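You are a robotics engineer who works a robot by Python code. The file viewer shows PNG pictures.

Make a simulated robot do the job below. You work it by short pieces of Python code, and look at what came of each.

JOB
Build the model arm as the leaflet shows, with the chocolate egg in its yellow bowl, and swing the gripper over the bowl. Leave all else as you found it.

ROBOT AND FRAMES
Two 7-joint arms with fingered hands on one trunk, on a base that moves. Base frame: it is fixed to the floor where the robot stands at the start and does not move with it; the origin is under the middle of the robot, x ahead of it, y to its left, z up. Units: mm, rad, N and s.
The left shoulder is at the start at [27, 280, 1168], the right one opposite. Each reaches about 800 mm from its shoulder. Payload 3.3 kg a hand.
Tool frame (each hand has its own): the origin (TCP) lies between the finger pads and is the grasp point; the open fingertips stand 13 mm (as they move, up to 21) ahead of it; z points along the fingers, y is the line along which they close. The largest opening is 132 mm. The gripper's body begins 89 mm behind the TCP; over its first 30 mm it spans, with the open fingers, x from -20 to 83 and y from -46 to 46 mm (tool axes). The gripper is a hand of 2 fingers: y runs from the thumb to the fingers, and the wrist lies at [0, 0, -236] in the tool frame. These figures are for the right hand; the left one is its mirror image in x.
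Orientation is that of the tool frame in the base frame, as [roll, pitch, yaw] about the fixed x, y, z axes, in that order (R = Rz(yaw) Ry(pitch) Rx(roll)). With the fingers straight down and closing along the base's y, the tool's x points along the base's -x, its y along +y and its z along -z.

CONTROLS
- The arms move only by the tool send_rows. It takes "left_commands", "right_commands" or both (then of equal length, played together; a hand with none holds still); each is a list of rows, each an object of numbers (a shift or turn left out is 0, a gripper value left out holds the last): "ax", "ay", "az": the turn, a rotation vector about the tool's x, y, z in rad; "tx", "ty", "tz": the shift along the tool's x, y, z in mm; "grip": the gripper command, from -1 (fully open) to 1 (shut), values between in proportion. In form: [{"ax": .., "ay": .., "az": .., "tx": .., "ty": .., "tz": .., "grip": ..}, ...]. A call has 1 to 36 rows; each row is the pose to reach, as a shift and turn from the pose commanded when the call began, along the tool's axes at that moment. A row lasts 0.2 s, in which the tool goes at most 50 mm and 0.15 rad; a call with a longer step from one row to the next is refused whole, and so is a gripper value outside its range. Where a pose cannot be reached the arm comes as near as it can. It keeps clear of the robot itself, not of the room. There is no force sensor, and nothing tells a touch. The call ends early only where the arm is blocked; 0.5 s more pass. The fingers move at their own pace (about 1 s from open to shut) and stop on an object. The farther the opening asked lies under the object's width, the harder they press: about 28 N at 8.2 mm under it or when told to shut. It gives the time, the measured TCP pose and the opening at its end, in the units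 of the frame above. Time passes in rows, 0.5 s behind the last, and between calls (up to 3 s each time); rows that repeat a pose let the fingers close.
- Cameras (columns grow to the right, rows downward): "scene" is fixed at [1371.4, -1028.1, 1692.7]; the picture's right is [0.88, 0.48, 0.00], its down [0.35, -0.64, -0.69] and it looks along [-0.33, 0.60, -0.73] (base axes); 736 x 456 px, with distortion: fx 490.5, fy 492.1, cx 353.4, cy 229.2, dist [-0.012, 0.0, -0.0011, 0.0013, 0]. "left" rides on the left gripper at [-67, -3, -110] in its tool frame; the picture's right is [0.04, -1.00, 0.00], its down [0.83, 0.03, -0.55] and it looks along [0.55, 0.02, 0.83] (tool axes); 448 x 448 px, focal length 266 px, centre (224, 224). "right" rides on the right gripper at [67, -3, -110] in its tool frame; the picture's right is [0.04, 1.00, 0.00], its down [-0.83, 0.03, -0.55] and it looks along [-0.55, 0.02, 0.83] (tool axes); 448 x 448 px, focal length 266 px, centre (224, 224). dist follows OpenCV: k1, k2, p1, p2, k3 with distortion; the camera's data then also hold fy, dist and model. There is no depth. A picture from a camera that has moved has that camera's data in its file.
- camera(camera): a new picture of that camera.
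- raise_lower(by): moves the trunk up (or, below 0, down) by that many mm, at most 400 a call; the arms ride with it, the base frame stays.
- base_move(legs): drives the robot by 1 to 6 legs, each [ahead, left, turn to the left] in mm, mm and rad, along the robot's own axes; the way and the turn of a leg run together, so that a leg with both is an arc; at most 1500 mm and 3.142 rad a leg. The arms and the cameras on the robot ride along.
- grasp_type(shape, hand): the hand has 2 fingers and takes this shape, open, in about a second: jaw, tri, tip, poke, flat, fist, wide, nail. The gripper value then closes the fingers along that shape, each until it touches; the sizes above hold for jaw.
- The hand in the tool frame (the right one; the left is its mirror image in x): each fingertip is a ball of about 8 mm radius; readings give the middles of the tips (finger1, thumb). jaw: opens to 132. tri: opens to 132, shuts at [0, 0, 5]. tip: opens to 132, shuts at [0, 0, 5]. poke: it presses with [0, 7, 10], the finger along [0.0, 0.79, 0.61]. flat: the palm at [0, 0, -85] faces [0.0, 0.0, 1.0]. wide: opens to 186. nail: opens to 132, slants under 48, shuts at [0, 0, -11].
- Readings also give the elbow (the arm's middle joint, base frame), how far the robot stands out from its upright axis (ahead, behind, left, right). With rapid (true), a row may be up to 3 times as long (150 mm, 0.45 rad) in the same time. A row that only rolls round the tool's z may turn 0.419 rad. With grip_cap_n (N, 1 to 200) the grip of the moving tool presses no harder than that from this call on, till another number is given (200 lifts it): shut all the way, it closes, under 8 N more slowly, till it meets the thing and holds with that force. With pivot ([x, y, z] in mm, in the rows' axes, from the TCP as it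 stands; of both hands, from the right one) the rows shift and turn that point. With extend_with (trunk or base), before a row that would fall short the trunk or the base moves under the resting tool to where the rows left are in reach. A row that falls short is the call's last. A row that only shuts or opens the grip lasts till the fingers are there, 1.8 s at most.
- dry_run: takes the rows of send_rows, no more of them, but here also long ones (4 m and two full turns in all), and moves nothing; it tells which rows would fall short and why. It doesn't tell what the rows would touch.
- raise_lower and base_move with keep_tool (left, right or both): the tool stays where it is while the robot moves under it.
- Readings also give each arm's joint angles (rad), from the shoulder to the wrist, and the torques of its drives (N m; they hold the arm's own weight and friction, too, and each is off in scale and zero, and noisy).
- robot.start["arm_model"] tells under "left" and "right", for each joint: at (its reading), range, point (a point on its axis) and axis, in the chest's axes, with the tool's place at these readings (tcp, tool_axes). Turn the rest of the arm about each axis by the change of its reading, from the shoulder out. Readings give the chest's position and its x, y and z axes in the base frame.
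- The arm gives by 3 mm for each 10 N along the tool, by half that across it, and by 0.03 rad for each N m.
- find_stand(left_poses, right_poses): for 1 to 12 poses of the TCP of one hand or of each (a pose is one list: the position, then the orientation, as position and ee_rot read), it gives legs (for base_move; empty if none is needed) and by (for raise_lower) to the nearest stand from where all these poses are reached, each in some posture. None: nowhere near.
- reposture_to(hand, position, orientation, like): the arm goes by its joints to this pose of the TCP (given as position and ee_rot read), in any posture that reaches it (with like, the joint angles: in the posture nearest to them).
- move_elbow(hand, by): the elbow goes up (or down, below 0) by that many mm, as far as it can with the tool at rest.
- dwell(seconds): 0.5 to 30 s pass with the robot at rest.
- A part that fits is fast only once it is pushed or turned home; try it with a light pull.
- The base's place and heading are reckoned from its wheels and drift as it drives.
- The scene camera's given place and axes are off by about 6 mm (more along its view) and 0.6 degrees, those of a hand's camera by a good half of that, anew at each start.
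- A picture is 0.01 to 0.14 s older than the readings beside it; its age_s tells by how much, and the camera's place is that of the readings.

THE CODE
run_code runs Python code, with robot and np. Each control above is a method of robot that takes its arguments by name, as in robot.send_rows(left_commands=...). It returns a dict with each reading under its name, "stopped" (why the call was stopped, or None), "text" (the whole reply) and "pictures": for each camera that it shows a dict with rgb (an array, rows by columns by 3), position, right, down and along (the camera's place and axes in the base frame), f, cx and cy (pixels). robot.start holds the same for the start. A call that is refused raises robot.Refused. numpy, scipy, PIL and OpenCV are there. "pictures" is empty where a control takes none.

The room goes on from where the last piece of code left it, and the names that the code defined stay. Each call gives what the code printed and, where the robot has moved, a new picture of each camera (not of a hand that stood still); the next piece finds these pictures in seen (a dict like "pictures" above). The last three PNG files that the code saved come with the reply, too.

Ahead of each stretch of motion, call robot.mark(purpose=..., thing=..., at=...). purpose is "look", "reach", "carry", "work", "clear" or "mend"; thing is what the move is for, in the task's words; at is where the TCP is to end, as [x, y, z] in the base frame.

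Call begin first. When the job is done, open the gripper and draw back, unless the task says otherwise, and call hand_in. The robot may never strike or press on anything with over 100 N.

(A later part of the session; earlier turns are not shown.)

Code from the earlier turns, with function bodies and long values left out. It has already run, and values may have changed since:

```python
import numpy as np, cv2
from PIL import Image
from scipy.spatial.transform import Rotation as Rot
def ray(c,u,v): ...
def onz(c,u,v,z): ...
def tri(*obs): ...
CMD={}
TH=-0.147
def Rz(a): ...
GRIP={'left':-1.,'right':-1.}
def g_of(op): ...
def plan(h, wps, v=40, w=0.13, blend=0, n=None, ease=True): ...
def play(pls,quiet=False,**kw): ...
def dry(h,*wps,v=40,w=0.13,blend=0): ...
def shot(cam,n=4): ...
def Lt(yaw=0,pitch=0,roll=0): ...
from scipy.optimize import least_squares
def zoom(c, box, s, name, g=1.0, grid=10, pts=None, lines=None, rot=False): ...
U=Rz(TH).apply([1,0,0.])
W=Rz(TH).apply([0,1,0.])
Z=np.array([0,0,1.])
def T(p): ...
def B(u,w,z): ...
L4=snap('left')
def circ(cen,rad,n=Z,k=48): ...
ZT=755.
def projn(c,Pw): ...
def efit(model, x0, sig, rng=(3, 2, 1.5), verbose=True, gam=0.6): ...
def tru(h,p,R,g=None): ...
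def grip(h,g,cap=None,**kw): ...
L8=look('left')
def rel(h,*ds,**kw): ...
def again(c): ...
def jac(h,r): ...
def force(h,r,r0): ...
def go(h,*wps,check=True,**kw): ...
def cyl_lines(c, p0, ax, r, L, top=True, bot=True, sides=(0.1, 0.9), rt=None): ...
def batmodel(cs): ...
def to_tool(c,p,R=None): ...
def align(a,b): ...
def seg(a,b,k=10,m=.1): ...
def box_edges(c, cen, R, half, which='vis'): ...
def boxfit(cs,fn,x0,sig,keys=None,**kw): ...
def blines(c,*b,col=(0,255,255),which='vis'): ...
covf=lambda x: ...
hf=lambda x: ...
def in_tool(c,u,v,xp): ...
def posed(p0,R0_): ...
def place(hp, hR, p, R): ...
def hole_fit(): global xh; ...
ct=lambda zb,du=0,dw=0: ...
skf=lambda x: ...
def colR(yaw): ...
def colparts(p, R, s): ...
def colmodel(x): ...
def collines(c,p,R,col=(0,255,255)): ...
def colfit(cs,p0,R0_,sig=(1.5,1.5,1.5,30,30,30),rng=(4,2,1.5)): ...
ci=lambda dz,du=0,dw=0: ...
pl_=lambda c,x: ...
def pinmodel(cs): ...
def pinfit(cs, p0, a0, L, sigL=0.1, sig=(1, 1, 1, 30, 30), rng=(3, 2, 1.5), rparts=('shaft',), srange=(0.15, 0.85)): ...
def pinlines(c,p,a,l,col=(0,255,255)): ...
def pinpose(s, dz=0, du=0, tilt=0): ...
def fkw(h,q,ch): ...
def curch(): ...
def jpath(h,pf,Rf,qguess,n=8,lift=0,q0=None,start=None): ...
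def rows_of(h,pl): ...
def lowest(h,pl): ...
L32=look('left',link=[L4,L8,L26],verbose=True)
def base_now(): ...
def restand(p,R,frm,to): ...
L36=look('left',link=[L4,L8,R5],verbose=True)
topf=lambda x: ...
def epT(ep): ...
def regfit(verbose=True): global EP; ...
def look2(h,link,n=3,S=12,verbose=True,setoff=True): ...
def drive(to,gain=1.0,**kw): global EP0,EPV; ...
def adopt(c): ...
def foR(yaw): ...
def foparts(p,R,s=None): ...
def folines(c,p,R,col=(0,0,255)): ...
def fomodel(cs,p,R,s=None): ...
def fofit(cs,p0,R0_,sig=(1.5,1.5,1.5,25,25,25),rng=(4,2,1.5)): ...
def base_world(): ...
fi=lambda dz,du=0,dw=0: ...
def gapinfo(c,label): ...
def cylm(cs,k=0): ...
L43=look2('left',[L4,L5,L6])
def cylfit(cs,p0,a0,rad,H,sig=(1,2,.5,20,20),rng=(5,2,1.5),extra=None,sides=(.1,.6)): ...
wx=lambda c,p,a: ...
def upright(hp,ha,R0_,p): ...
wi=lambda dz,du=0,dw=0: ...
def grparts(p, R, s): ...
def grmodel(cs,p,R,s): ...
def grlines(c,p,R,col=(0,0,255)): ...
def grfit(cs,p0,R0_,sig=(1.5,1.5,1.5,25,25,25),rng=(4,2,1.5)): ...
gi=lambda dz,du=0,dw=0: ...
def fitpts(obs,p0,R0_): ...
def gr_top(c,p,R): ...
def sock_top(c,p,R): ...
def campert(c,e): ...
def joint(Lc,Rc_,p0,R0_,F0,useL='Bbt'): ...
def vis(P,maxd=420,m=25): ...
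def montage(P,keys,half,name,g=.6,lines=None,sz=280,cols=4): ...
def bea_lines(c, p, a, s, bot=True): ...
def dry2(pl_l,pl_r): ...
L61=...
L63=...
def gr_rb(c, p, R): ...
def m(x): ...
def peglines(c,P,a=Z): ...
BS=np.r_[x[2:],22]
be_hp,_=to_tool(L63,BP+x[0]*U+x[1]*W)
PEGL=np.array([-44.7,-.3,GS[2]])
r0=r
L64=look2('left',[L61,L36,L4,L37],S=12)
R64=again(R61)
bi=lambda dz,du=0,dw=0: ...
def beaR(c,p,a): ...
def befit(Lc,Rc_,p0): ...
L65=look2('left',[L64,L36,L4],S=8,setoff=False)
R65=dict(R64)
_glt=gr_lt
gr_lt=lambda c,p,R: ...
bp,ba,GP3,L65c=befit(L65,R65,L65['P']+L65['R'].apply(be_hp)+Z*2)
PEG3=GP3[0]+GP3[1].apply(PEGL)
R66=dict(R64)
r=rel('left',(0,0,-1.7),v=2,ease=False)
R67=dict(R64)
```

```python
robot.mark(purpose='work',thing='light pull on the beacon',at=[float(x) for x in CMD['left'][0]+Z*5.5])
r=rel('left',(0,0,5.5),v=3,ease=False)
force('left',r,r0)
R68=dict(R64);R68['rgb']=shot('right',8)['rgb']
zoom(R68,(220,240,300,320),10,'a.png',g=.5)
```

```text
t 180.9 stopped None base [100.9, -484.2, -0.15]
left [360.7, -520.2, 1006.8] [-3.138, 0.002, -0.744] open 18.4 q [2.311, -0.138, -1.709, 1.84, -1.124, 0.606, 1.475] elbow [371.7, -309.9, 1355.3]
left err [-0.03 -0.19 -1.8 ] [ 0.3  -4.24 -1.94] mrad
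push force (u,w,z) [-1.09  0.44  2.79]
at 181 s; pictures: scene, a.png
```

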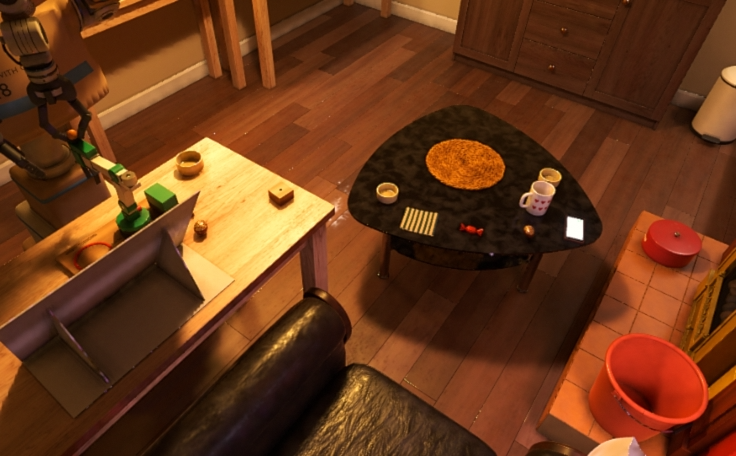

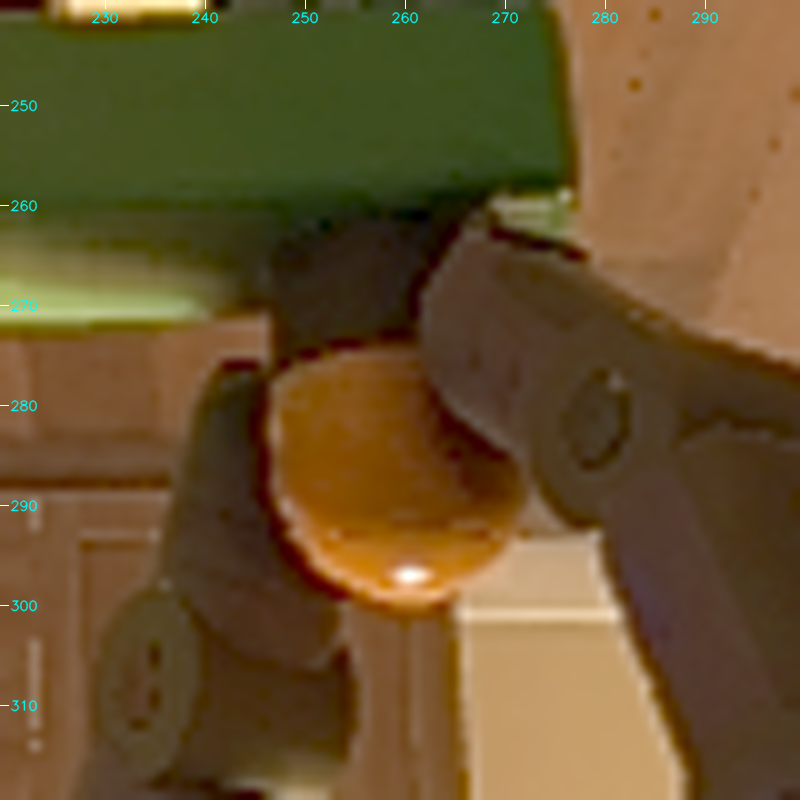

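```python
views={k:v for k,v in globals().items() if isinstance(v,dict) and 'rgb' in v and 'position' in v and k[0] in 'LR' and k[1:].isdigit()}
Pw=B(-75,265,785);v=vis(Pw,500,35);print(v)
montage(Pw,[k for _,k in v][:12],65,'a.png')
Pe=B(145,95,775);v=vis(Pe,450,25);print(v)
ks=[k for _,k in v if k[0]=='L'][:13]+['R55','R60','R61']
montage(Pe,ks,40,'b.png')
Pl=B(133+.57*50,-170,812);v=vis(Pl,420,60);print(v)
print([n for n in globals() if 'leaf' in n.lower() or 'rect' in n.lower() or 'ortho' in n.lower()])
```

```text
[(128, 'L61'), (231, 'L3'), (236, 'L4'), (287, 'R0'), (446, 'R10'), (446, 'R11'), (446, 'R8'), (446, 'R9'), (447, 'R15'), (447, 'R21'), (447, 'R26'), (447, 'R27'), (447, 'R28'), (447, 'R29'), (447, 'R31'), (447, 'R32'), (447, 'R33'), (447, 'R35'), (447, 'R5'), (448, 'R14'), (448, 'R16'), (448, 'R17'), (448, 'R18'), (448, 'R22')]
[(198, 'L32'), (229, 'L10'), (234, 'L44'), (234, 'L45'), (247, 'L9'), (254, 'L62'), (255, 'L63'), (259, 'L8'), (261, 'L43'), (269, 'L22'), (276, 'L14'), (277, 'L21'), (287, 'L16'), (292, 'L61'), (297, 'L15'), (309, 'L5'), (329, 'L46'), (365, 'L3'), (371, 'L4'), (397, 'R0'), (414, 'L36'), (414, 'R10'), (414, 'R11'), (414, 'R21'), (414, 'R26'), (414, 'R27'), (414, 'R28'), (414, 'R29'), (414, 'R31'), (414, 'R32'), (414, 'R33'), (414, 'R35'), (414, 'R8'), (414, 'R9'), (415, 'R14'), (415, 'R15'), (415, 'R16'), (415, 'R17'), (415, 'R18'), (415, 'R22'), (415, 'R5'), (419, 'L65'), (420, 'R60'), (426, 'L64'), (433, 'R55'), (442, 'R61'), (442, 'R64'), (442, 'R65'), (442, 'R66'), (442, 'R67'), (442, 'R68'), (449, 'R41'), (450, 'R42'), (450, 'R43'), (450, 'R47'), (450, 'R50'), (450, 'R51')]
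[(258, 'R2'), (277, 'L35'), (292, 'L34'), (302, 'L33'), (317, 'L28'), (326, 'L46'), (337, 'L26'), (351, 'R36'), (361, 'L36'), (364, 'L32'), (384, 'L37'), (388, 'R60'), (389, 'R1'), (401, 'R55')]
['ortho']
at 181 s; pictures: a.png, b.png
```

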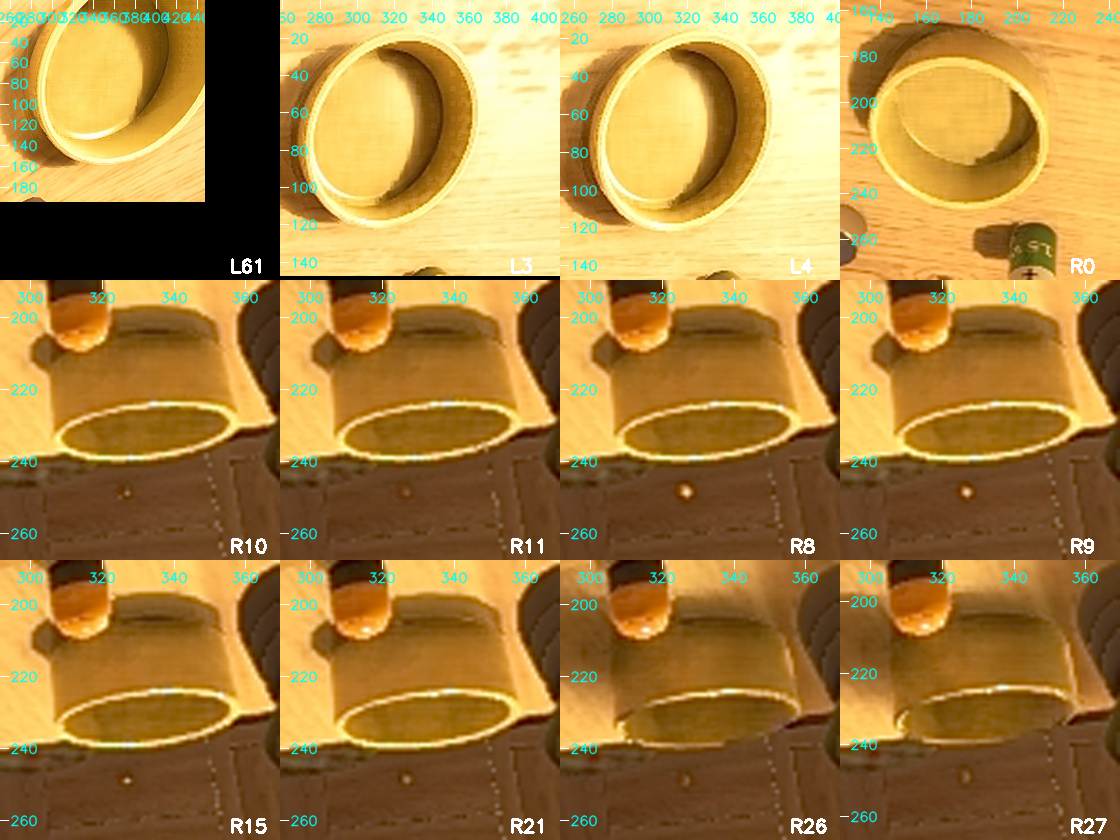

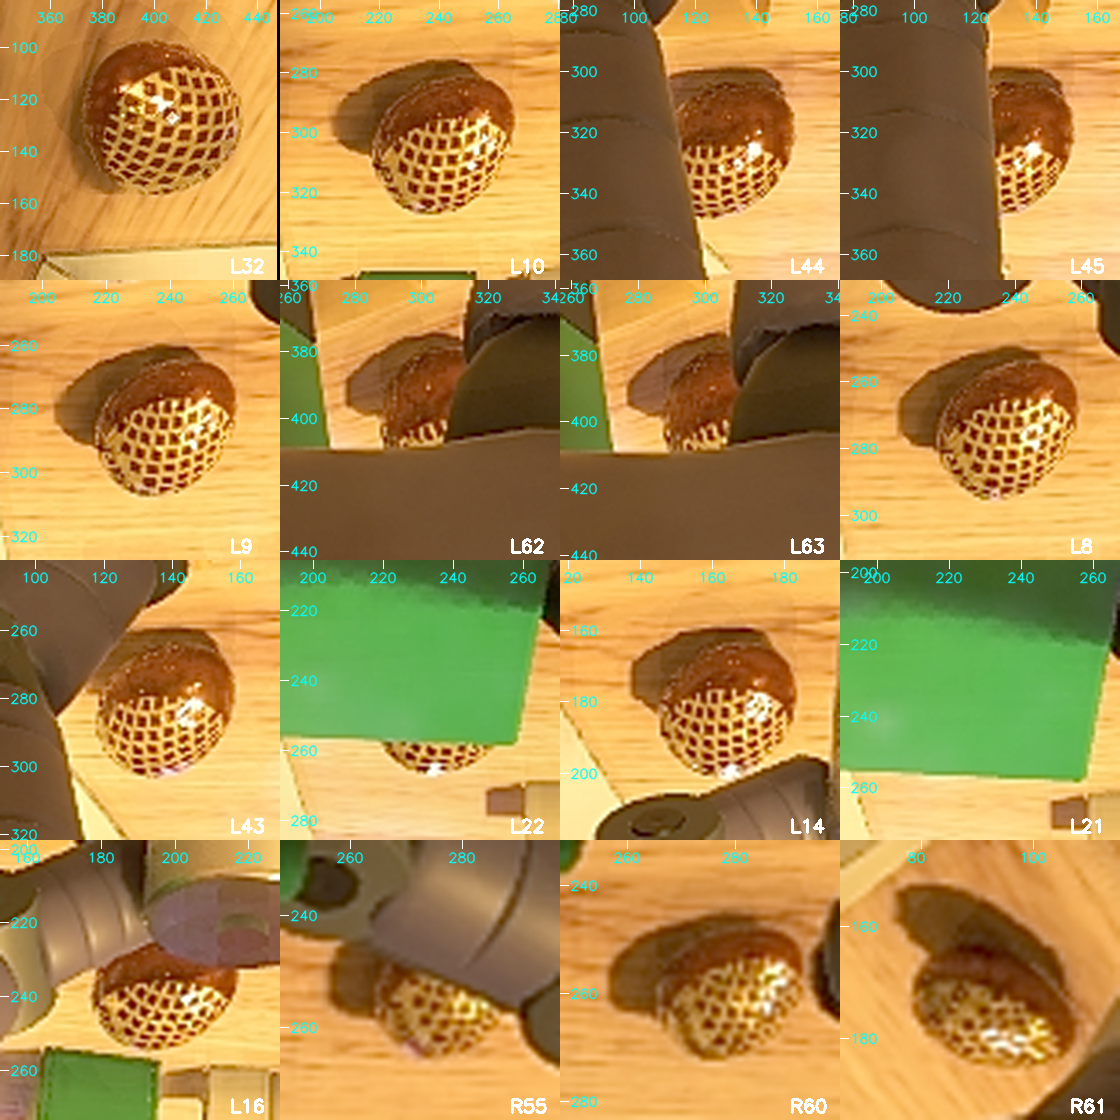

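```python
def leafview(c,w0,w1,s0,s1,k=5):
    ws=np.arange(w0,w1,-1/k);ss=np.arange(s1,s0,-1/k);n=np.array([.57,1])/np.hypot(.57,1)
    Wg,Sg=np.meshgrid(ws,ss);P=B(133,0,762)+Wg[...,None]*W+Sg[...,None]*(n[0]*U+n[1]*Z)
    q=projn(c,P.reshape(-1,3)).reshape(*Wg.shape,2).astype(np.float32)
    im=cv2.remap(c['rgb'],q[...,0],q[...,1],cv2.INTER_CUBIC);return ((im/255.)**.7*255).astype(np.uint8)
Image.fromarray(np.vstack([leafview(views[k],20,-380,0,100,3) for k in ('R2','L35','L34','L46')])).save('a.png')
# bowl rim
cs=[views[k] for k in ('L61','L62','L4','R10','R0')]
def pick(c,l):
    q=projn(c,l);k=(q[:,0]>5)&(q[:,0]<442)&(q[:,1]>5)&(q[:,1]<420);return k
def rimfit(cs,x0,sig,wall,rng=(4,2,1.2)):
    ms=[pick(c,np.array(circ(B(*x0[:3]),x0[3],Z,48))) for c in cs]
    def m(x):
        out=[]
        for c,k in zip(cs,ms):
            out.append((c,np.array(circ(B(*x[:3]),x[3],Z,48))[k]))
        return out
    return efit(m,x0,sig,rng=rng)
o=[onz(views['L4'],*q,800) for q in [(272,78),(365,52),(306,122),(333,15)]];print([T(a) for a in o])
o=[onz(views['R0'],*q,800) for q in [(135,210),(213,212),(175,246),(175,180)]];print([T(a) for a in o])
o=[onz(views['L61'],*q,800) for q in [(286,85),(345,158),(440,113),(325,5)]];print([T(a) for a in o])
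```

```text
[array([-75.28, 213.77, 800.  ]), array([-90.44, 287.73, 800.  ]), array([-38.17, 246.95, 800.  ]), array([-115.36,  257.64,  800.  ])]
[array([-84.85, 217.  , 800.  ]), array([-96.98, 293.38, 800.  ]), array([-46.87, 259.88, 800.  ]), array([-124.46,  253.21,  800.  ])]
[array([-97.43, 219.81, 800.  ]), array([-48.62, 227.52, 800.  ]), array([-42.27, 272.93, 800.  ]), array([-112.87,  246.21,  800.  ])]
at 181 s; pictures: a.png
```

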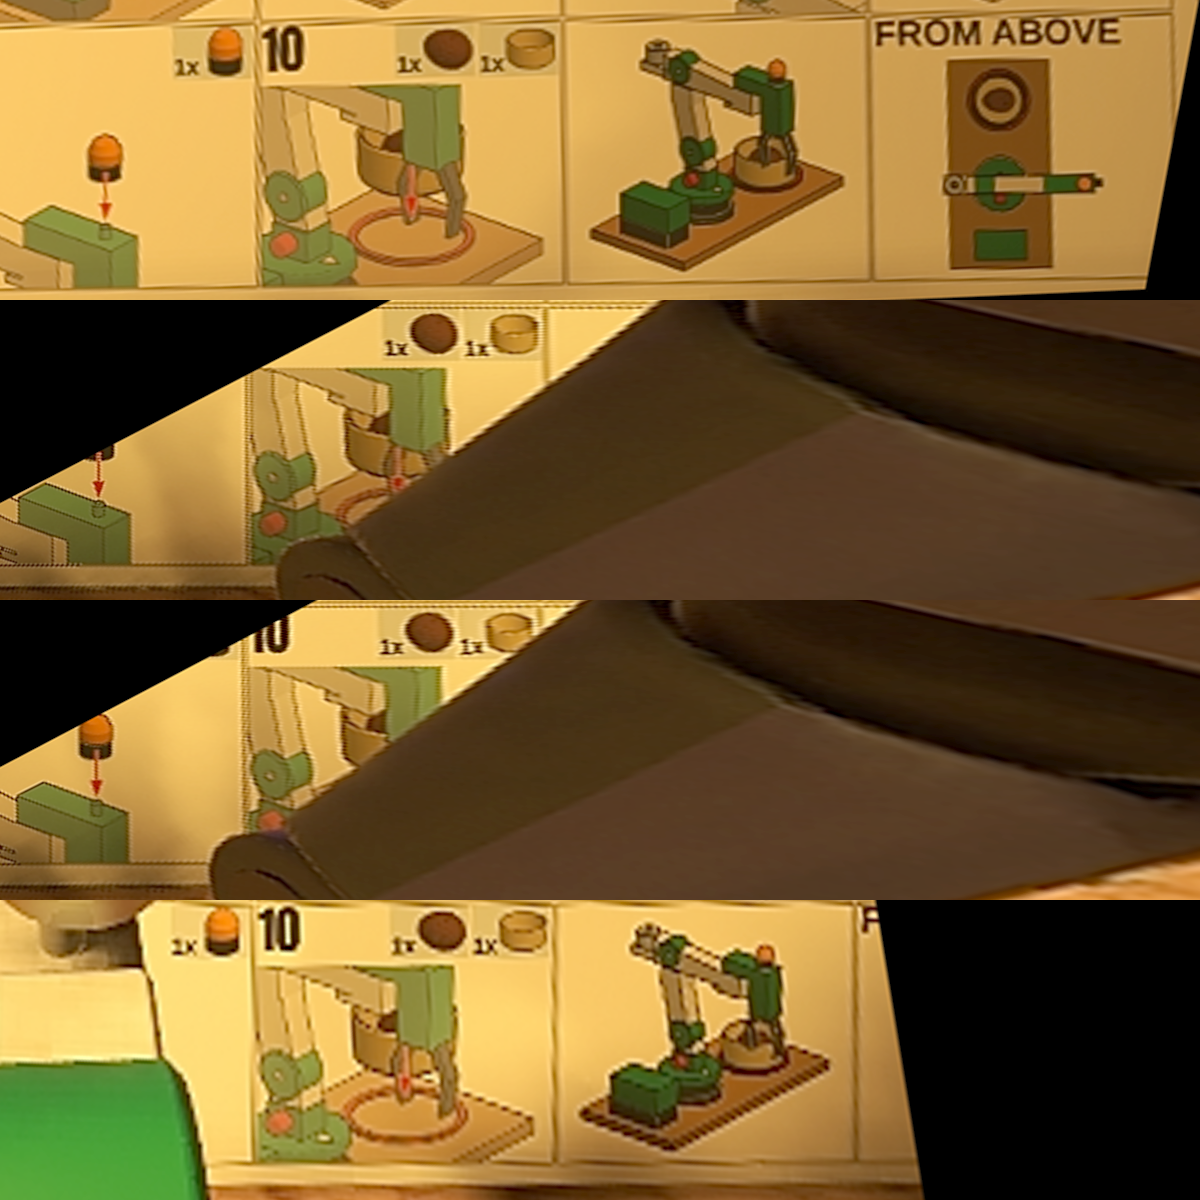

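```python
cs=[views[k] for k in ('L61','L62','L4','R10')]
def bowl_lines(c,p,s,a=Z):
    # s: rim height, rim outer r, wall
    return [np.array(circ(p+a*s[0],s[1],a,48)),np.array(circ(p+a*s[0],s[1]-s[2],a,48))]
x0=np.array([-78,252,41,39,3])
def mk(x0):
    ms=[[pick(c,l) for l in bowl_lines(c,B(x0[0],x0[1],ZT),x0[2:])] for c in cs]
    return lambda x:[(c,l[k]) for c,kk in zip(cs,ms) for l,k in zip(bowl_lines(c,B(x[0],x[1],ZT),x[2:]),kk)]
# start from hand-picked outer rim points
pts=[('L4',q) for q in [(271.5,78),(365,52),(306,122),(333,14.5)]]+[('L61',q) for q in [(286,85),(345,158.5),(440,113),(325,1)]]+[('R10',q) for q in [(306.5,234),(358,229.5),(330,240),(332,223)]]
def f(x): return [np.linalg.norm(T(onz(views[k],*q,ZT+x[2]))[:2]-x[:2])-x[3] for k,q in pts[:10]]
x=least_squares(f,[-78,252,41,39]).x;print(x,np.round(f(x),1))
x=efit(mk(np.r_[x,3]),np.r_[x,3],[3,3,3,2,.7],rng=(1.5,1.2,1))
BW=B(x[0],x[1],ZT);BWS=x[2:]
montage(BW+Z*25,cs,60,'a.png',cols=2,sz=500,lines=lambda c:bowl_lines(c,BW,BWS)+[(circ(BW,36),(255,0,0))])
```

```text
[-75.28 253.65  36.98  39.47] [ 0.3 -0.9 -1.2  1.4  0.3 -0.9  1.3 -0.6  0.8 -0.6]
fit [-75.93, 253.41, 36.1, 39.29, 3.48] med res 0.16
at 181 s; pictures: a.png
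```

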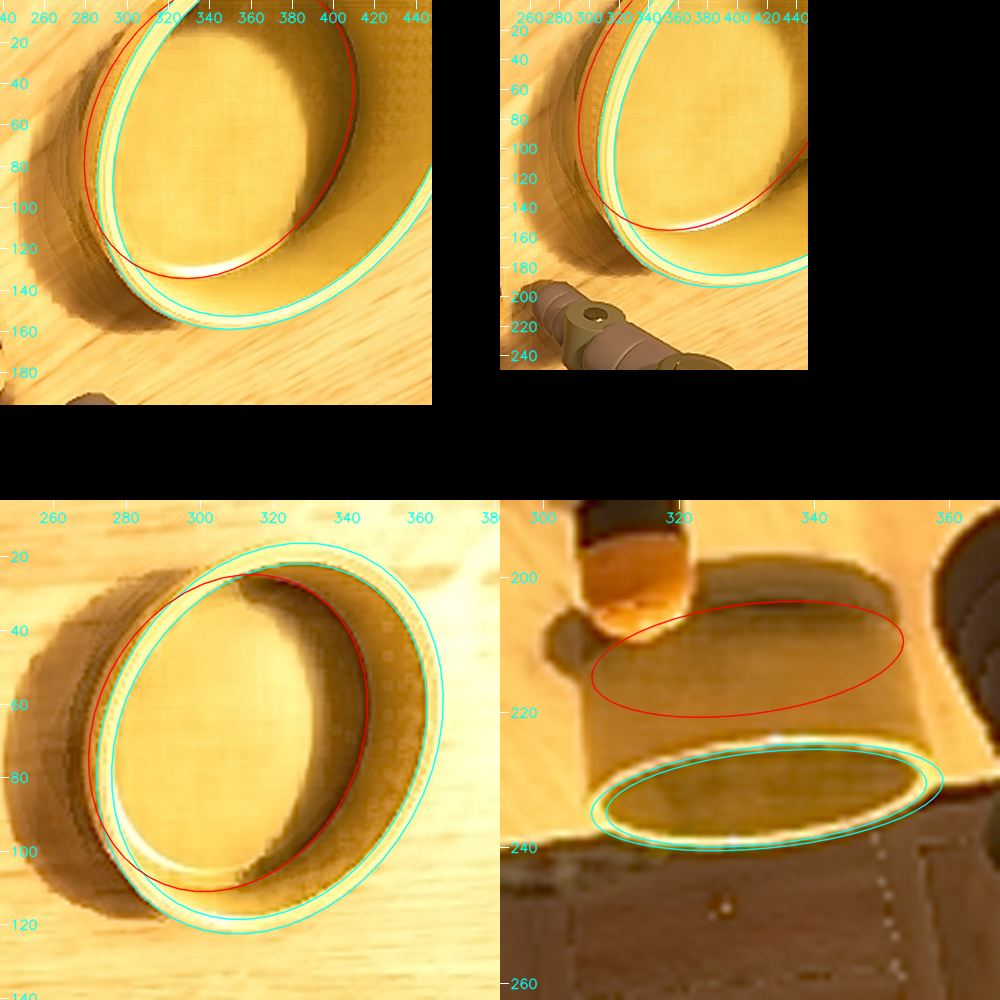

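```python
Pr=B(13,-124,777);print(vis(Pr,380,45))
cs=[views[k] for k in ('R52','R55','R60','R61','R50','L36','L37','R36') if k in views]
def redmask(c,P,R=60):
    im=c['rgb'].astype(float);m=(im[...,0]>2.6*im[...,1]+5)&(im[...,0]>40)
    yy,xx=np.nonzero(m);pts=np.array([T(onz(c,x,y,777)) for x,y in zip(xx,yy)]) if len(xx) else np.zeros((0,3))
    k=np.abs(np.linalg.norm(pts[:,:2]-P,axis=1)-44)<14;return pts[k,:2]
montage(Pr,cs,65,'a.png',lines=lambda c:[circ(Pr,41),circ(Pr,46)])
# egg: ellipsoid silhouette fit
def ell_sil(c,p,yaw,a,b,n=40):
    Rm=Rz(TH+yaw).as_matrix();S=Rm@np.diag([a,b,b]);o=np.linalg.solve(S,c['position']-p);d=np.linalg.norm(o);e=o/d
    e1=np.cross(e,[0,0,1.]);e1/=np.linalg.norm(e1);e2=np.cross(e,e1);t=np.linspace(0,2*np.pi,n)
    return p+(S@(e[:,None]/d+np.sqrt(1-1/d**2)*(np.outer(e1,np.cos(t))+np.outer(e2,np.sin(t))))).T
ce=[views[k] for k in ('L32','L10','L8','L43','R60','R61','L61','L64')]
c0=tri([(views['L32'],403,127),(views['L10'],241.5,304),(views['L8'],237,274.5),(views['L43'],138,283.5),(views['R60'],279.5,259.5)]) if False else None
```

```text
[(174, 'R10'), (174, 'R11'), (174, 'R26'), (174, 'R27'), (174, 'R28'), (174, 'R29'), (174, 'R31'), (174, 'R8'), (174, 'R9'), (175, 'R15'), (175, 'R21'), (175, 'R22'), (175, 'R32'), (175, 'R33'), (175, 'R35'), (175, 'R5'), (176, 'R14'), (176, 'R16'), (176, 'R17'), (176, 'R18'), (275, 'L35'), (288, 'L34'), (299, 'L33'), (304, 'L61'), (306, 'L28'), (314, 'L36'), (318, 'R36'), (323, 'L26'), (328, 'L37'), (336, 'R60'), (337, 'R1'), (349, 'R55'), (358, 'L32')]
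at 181 s; pictures: a.png
```

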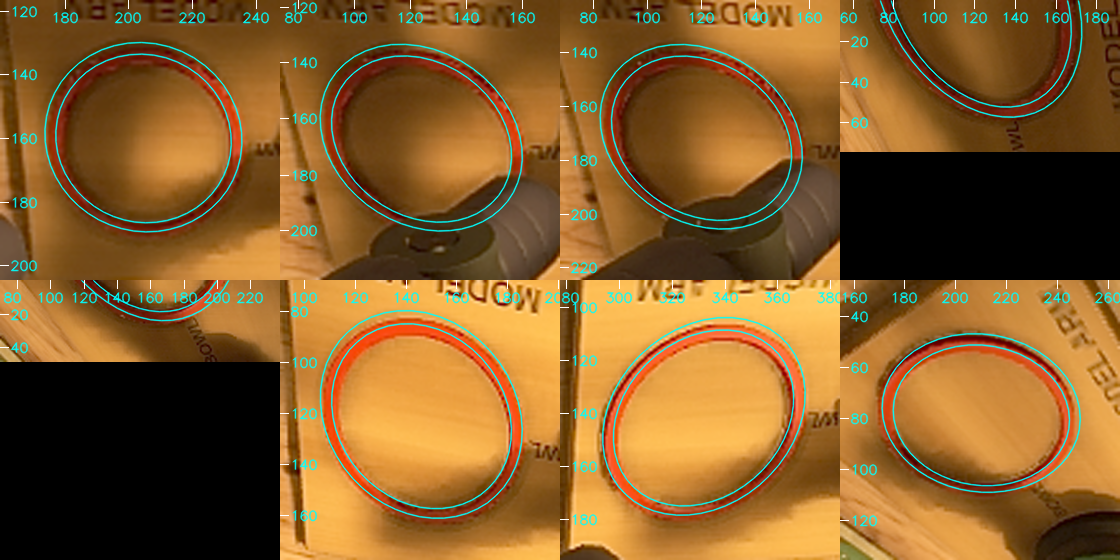

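```python
montage(Pr,['R5','L35','L36','L37'],58,'a.png',cols=2,sz=520)
p,e=tri((views['L32'],403,127),(views['L10'],241.5,304),(views['L8'],237,274.5),(views['L43'],138,283.5),(views['R60'],279.5,259.5));print(T(p),e)
t0=T(p)
x=efit(lambda x:[(c,ell_sil(c,B(*x[:3]),*x[3:])) for c in ce],[*t0,-.9+1.57+1.57,22,17.5],[3,3,3,1,3,3],rng=(5,3,2,1.5))
EG=B(*x[:3]);EGS=x[3:]
montage(EG,ce,36,'b.png',lines=lambda c:[ell_sil(c,EG,*EGS)])
```

```text
[145.98 101.77 776.33] [1.2, 1.0, 0.6, 0.9, 1.1]
fit [146.64, 102.32, 773.61, 2.4, 23.56, 15.01] med res 0.34
at 181 s; pictures: a.png, b.png
```

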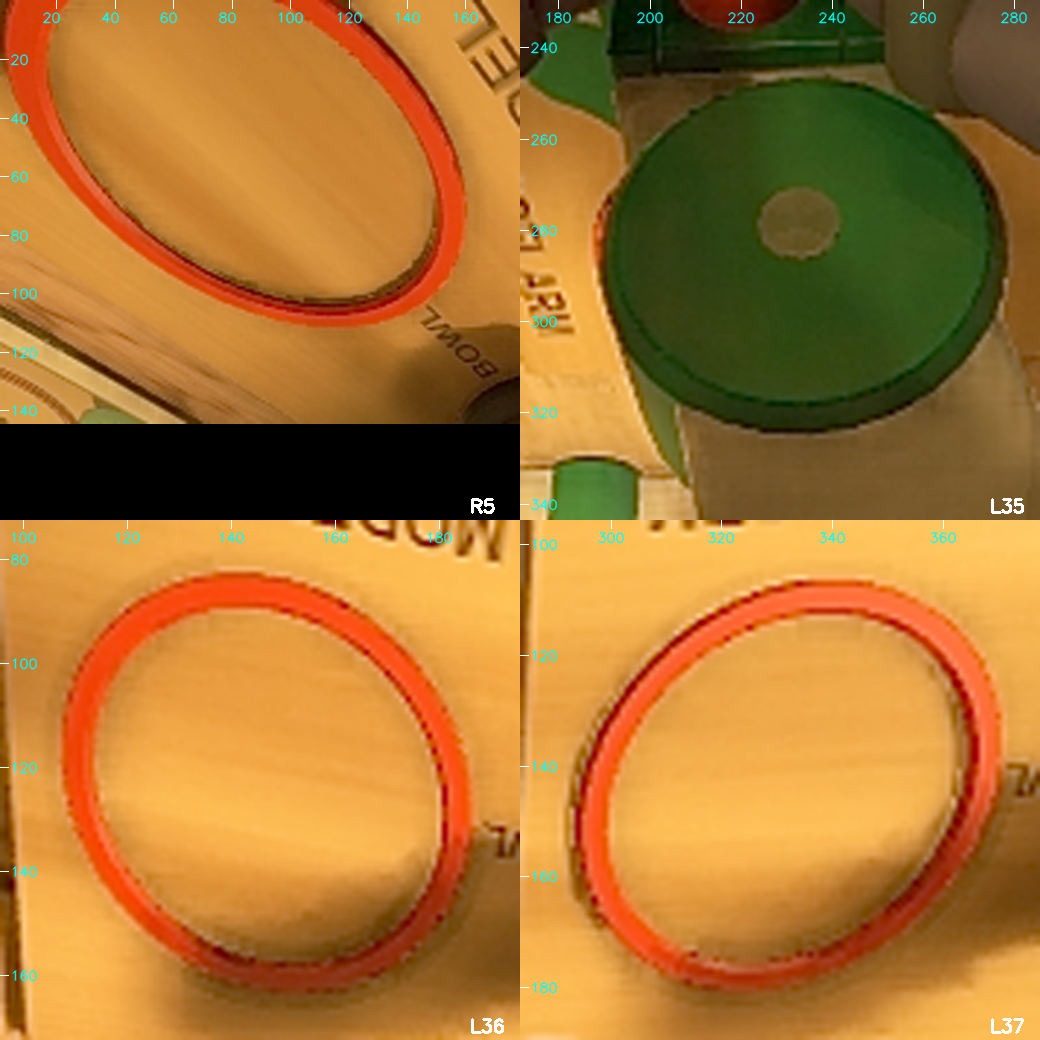

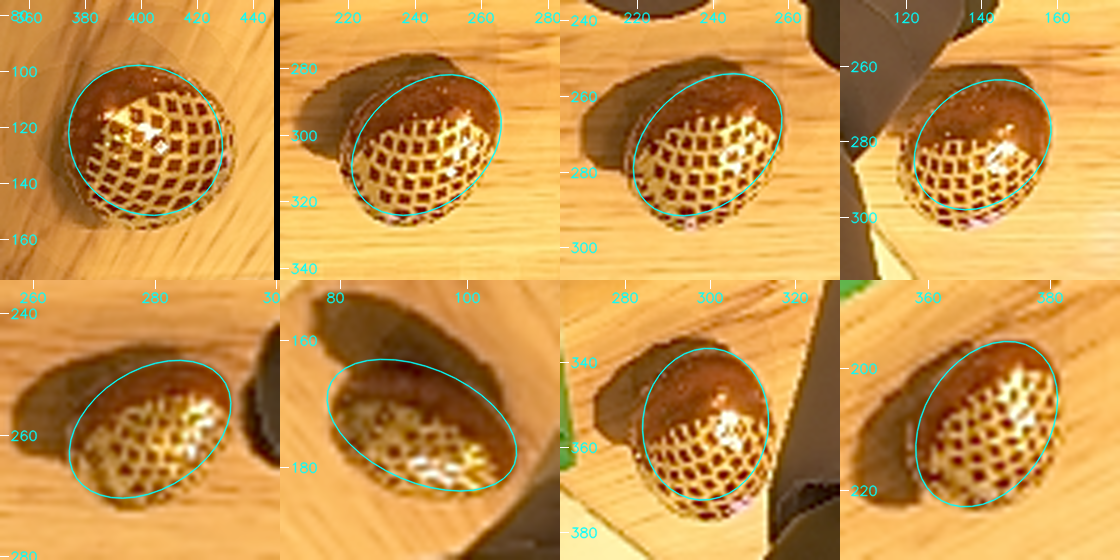

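```python
def egg_pts(p,yaw,a,b,k,tilt=0):
    t,ph=np.meshgrid(np.linspace(0,np.pi,30),np.linspace(0,2*np.pi,40));x=a*np.cos(t);r=b*np.sin(t)*(1-k*np.cos(t))
    return p+(Rz(TH+yaw)*Rot.from_euler('y',tilt)).apply(np.c_[x.ravel(),(r*np.cos(ph)).ravel(),(r*np.sin(ph)).ravel()])
ext={'L32':(373,433.5,97.5,156),'L10':(217.3,265.5,281.5,327),'L8':(215.5,258.5,253.5,295),'L43':(118,158.5,263.5,303.5),'R60':(265.7,292.3,247.7,272),'R61':(79.5,107,163.5,185),'L61':(282,314.3,336.5,377.3),'L64':(357.5,382.7,195.5,224)}
def f(x):
    P=egg_pts(B(*x[:3]),*x[3:]);out=[]
    for k,e in ext.items():
        q=projn(views[k],P);out+=list(np.array([q[:,0].min(),q[:,0].max(),q[:,1].min(),q[:,1].max()])-e)
    return np.r_[out,(x[2]-ZT-x[5])/1.,x[6]/.1,x[7]/.15]
x=least_squares(f,[146,102,777,2.4,23,17.5,0.05,0]).x;print(x,np.abs(f(x)).max())
EG=B(*x[:3]);EGS=x[3:]
def hull(c,P):
    q=projn(c,P);i=cv2.convexHull(q.astype(np.float32),returnPoints=False).ravel();return P[np.r_[i,i[0]]]
montage(EG,ce,36,'b.png',lines=lambda c:[hull(c,egg_pts(EG,*EGS))])
# ring: outer and inner silhouettes (top edge on the far side, foot on the near side)
def ring_lines(c,x):
    P=B(x[0],x[1],0);d=c['position']-P;d[2]=0;a0=np.arctan2(d[1],d[0]);arc=lambda r,z,a:np.array([P+[r*np.cos(t),r*np.sin(t),z] for t in a])
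    near=a0+np.linspace(-1.2,1.2,16);far=near+np.pi
    return [arc(x[4],x[2],near),arc(x[5],x[3],near),arc(x[4],x[3],far),arc(x[5],x[2],far)]
cs=[views[k] for k in ('R5','L36','L37','R52','R36')]
x0=np.array([15,-124.5,777,773.5,41,45.5]);ms=[[pick(c,l) for l in ring_lines(c,x0)] for c in cs]
RG=efit(lambda x:[(c,l[k]) for c,kk in zip(cs,ms) for l,k in zip(ring_lines(c,x),kk) if k.sum()>3],x0,[3,3,2,2,2,2],rng=(2,1.5,1.2))
montage(Pr,cs[:4],58,'a.png',cols=2,sz=480,lines=lambda c:ring_lines(c,RG))
```

```text
[145.71 101.93 776.08   2.32  22.97  16.93   0.06   0.16] 1.7057112722047805
fit [16.28, -122.82, 776.87, 774.83, 39.69, 46.11] med res 0.17
at 181 s; pictures: b.png, a.png
```

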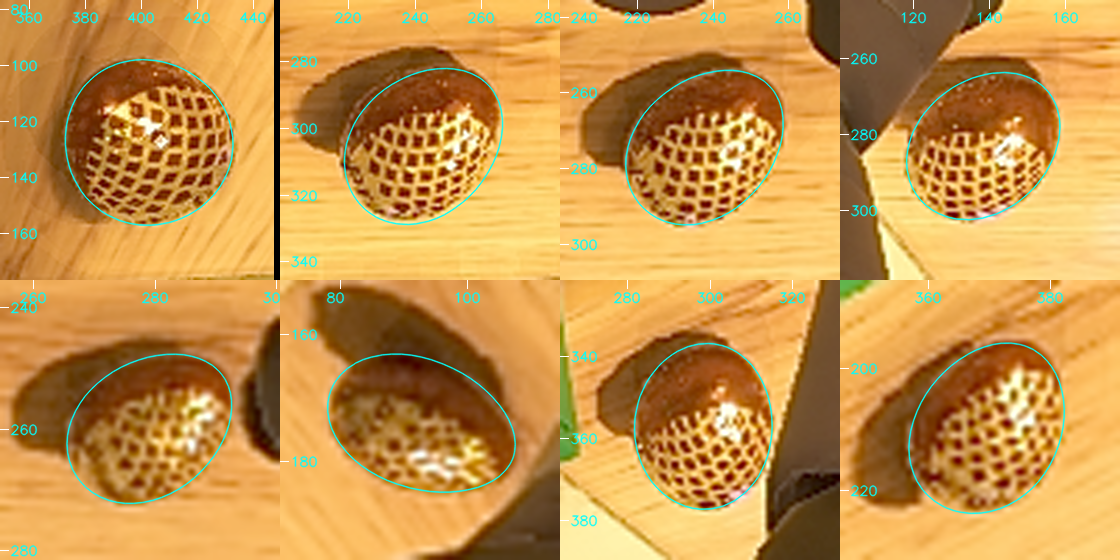

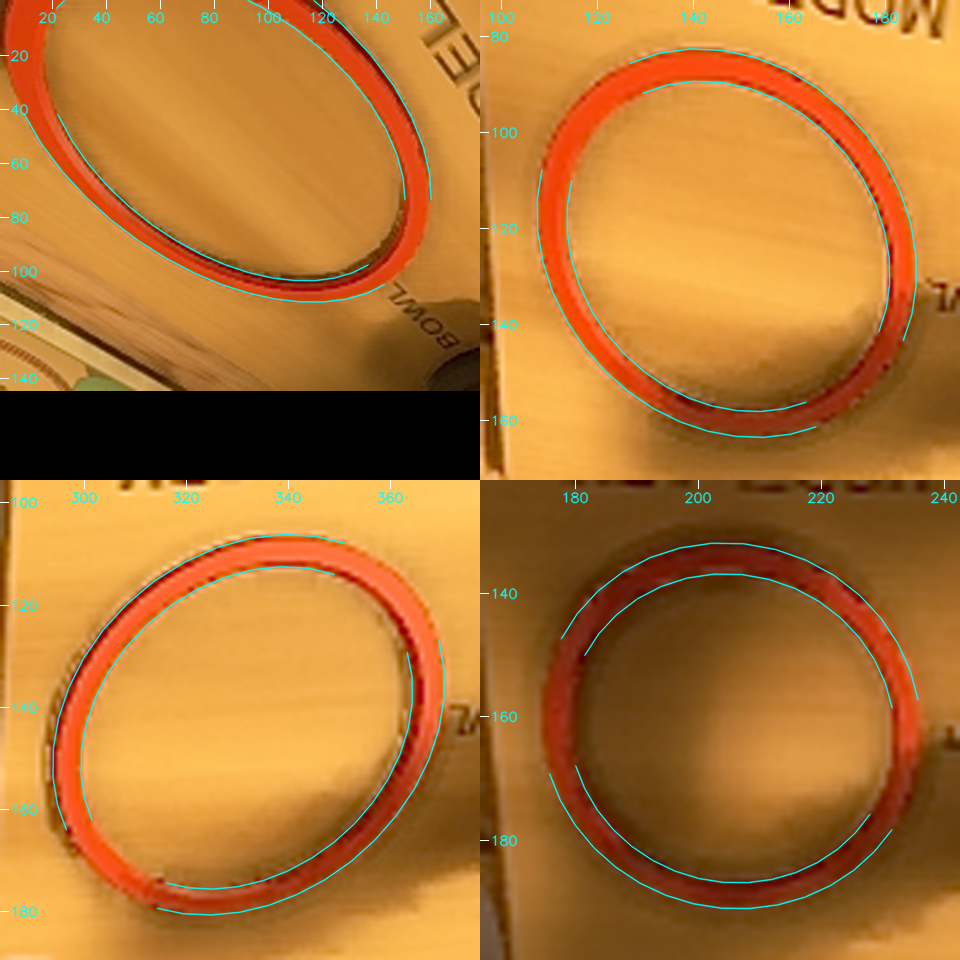

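```python
def intool(c,q,xp):
    o,d=ray(c,*q);o=c['R'].inv().apply(o-c['P']);d=c['R'].inv().apply(d);t=(xp-o[0])/d[0];return o+t*d
zoom(L61,(30,170,230,330),5,'a.png',g=.6)
zoom(L61,(240,170,440,330),5,'b.png',g=.6)
print(L61['tips'],L63['tips'])
for c,qs in ((L61,[(123,217),(70,267),(308,212),(383,256)]),(L63,[(149,214),(95,259),(281,213),(350,247)])):
    for q in qs: print(q,intool(c,q,-9),intool(c,q,-10.5))
# side view of the left hand from the right camera
zoom(R68,(180,230,380,430),5,'c.png',g=.5)
```

```text
[[ -0.1  29.4   4.8]
 [  0.7 -31.    5.1]] [[  0.6  16.    5.1]
 [ -0.7 -16.3   3.6]]
(123, 217) [ -9.    43.32 -13.42] [-10.5   42.16 -15.88]
(70, 267) [ -9.    51.88 -45.23] [-10.5   50.52 -46.91]
(308, 212) [ -9.   -38.04 -15.49] [-10.5  -37.21 -17.9 ]
(383, 256) [ -9.   -55.27 -45.46] [-10.5  -54.01 -47.13]
(149, 214) [ -9.    32.05 -11.75] [-10.5   31.17 -14.25]
(95, 259) [ -9.    44.63 -41.46] [-10.5   43.44 -43.24]
(281, 213) [ -9.   -26.42 -15.42] [-10.5  -25.87 -17.83]
(350, 247) [ -9.   -46.35 -40.08] [-10.5  -45.31 -41.89]
at 181 s; pictures: a.png, b.png, c.png
```

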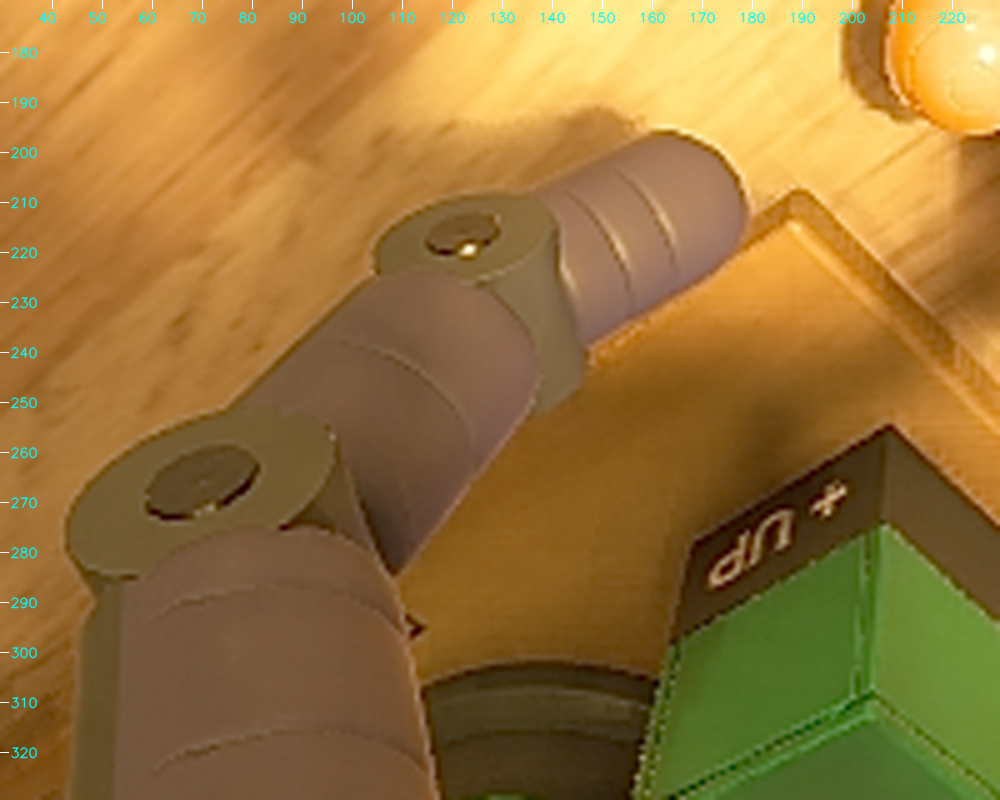

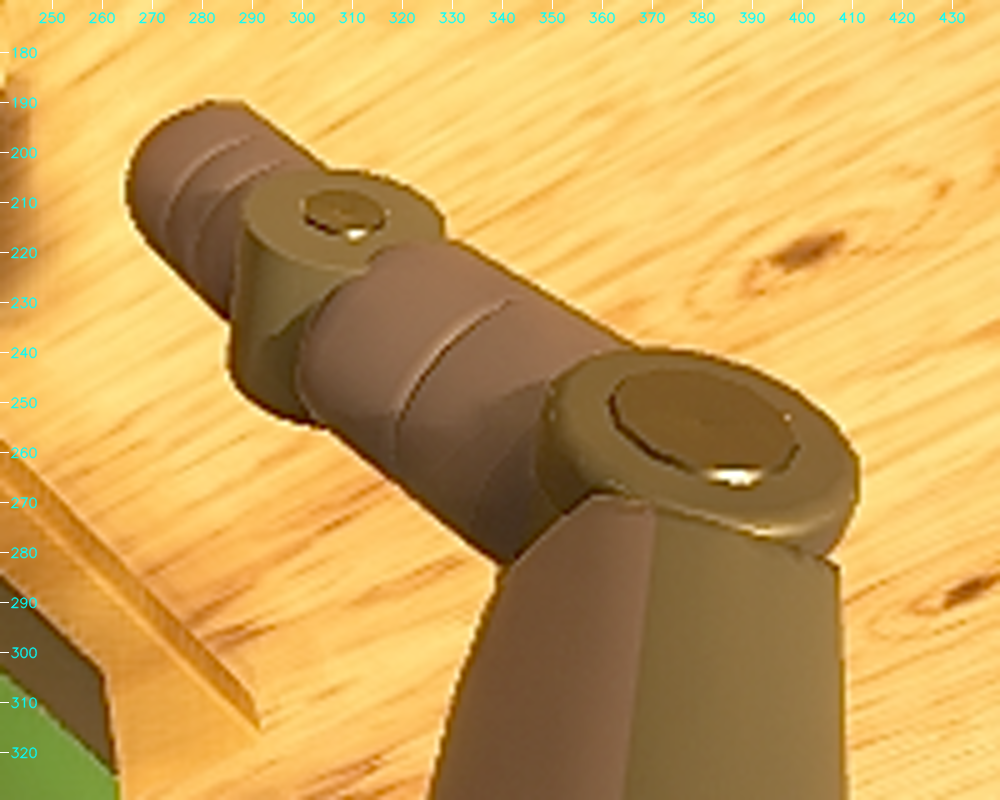

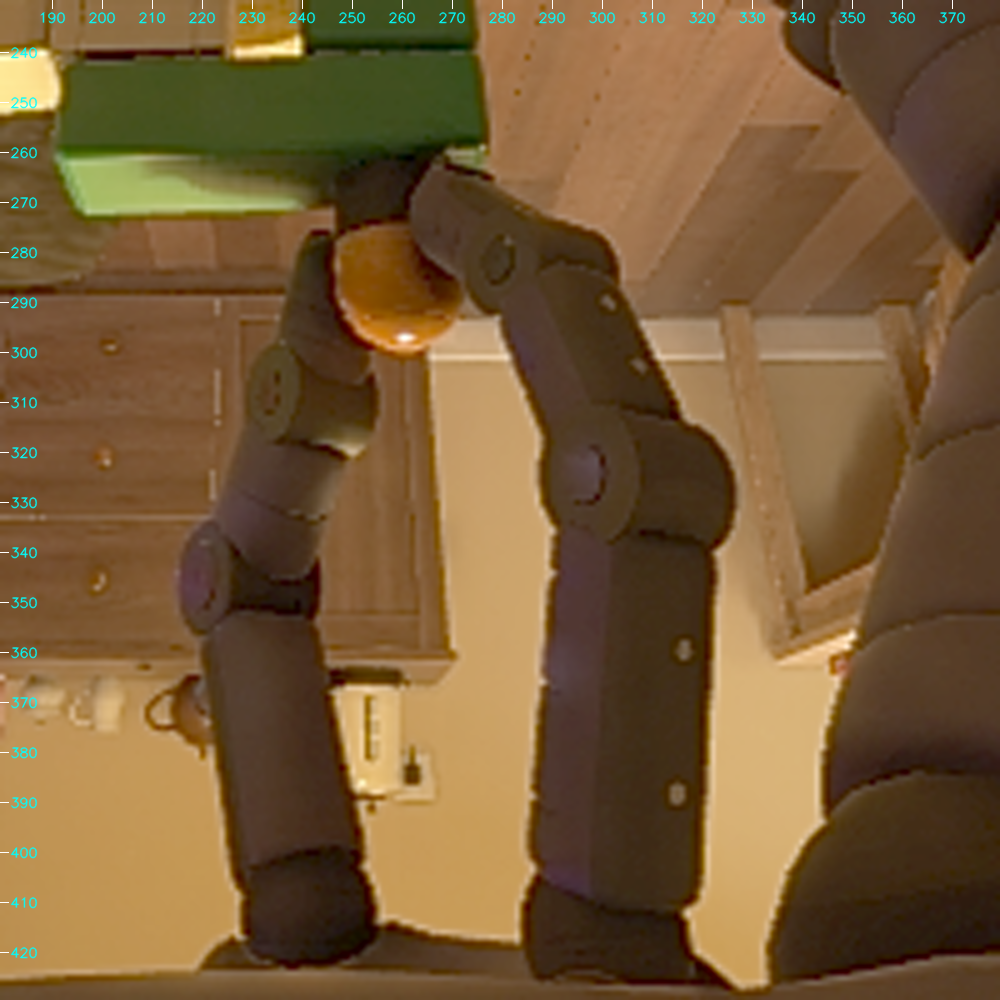

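```python
p,R=CMD['left']
REg=Lt(EGS[0]-np.pi,.22,0);zt=REg.apply([0,0,1]);ax=Rz(TH+EGS[0]).apply([1,0,0])
EGc=EG-ax*1.0
pre=EGc-zt*55
wps=[(p+Z*36,R,g_of(44)),(B(-25,90,1025),Lt(-.68,.08,0),g_of(50)),(B(105,125,905),Lt(-.8,.2,0),g_of(56)),(pre,REg,g_of(56))]
robot.mark(purpose='clear',thing='orange beacon',at=[float(x) for x in p+Z*36])
r=play({'left':[(p-Z*1.8,R,GRIP['left']),(p-Z*1.8,R,g_of(44))]},quiet=True);print(r['left_opening'])
pl=plan('left',wps,v=36,blend=.6);print([T(q[0]).round(0).tolist() for q in pl])
dry('left',*wps,v=36,blend=.6)
```

```text
left err [-1.13 -0.69 -0.5 ] [ 2.33 -2.03  1.06] mrad
43.7
[[-108.0, -1.0, 1025.0], [-97.0, 11.0, 1041.0], [-74.0, 36.0, 1037.0], [-51.0, 62.0, 1031.0], [-27.0, 85.0, 1023.0], [-1.0, 96.0, 1003.0], [24.0, 103.0, 979.0], [50.0, 110.0, 956.0], [76.0, 117.0, 932.0], [100.0, 123.0, 908.0], [117.0, 120.0, 878.0], [131.0, 113.0, 846.0], [138.0, 110.0, 830.0]]
every row is in reach
left fingertips at the last pose, as now bent (base frame): [[597.0, -465.0, 825.0], [647.0, -430.0, 825.0]]
at 182 s; pictures: scene, left
```

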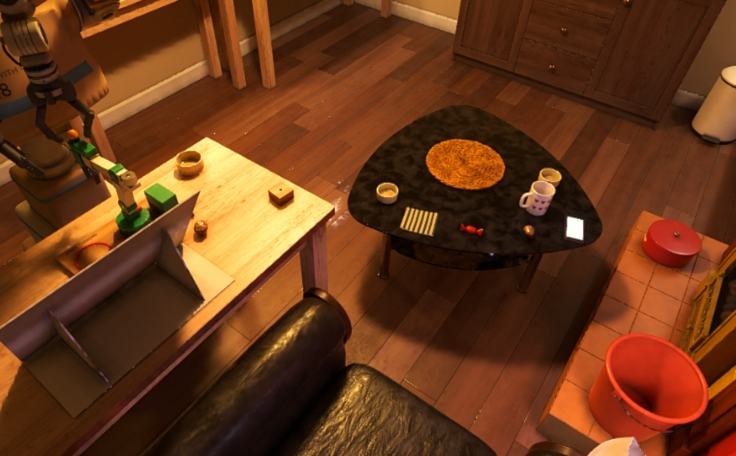

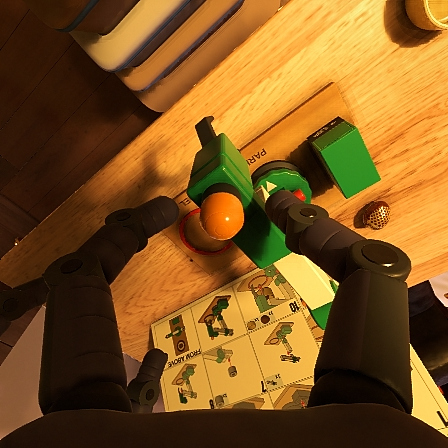

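```python
wps[0]=(p+Z*44,R,g_of(44))
robot.mark(purpose='reach',thing='chocolate egg',at=[float(x) for x in EGc-zt*10])
r=go('left',*wps,v=36,blend=.55)
L70=look2('left',[L4,L8,L32,L43,L61],S=16)
zoom(L70,(144,100,304,260),5,'a.png',g=.7,lines=[hull(L70,egg_pts(EG,*EGS))])
```

```text
t 186.1 stopped None base [100.9, -484.2, -0.15]
left [620.5, -447.6, 828.8] [-3.14, -0.222, -0.97] open 55.6 q [1.78, 0.103, -2.208, 1.23, -0.813, 0.278, 0.417] elbow [458.5, -246.9, 1214.4]
left err [-0.33 -1.15 -0.96] [-0.77 -2.41 -1.65] mrad
m 31 m 16 m 23 m 23 m 8 EP [-1.09  0.75  2.28] med px 0.1 e [-0.34  0.52  0.5  -0.69 -0.1  -0.05]
m 29 m 15 m 24 m 22 m 10 EP [-1.09  0.75  2.29] med px 0.1 e [-0.34  0.52  0.52 -0.76  0.07 -0.  ]
left true TCP [136.64 109.89 829.8 ] off [ 1.57 -0.14 -0.05] [ 2.32  2.84 -1.54]
at 186 s; pictures: scene, left, a.png
```

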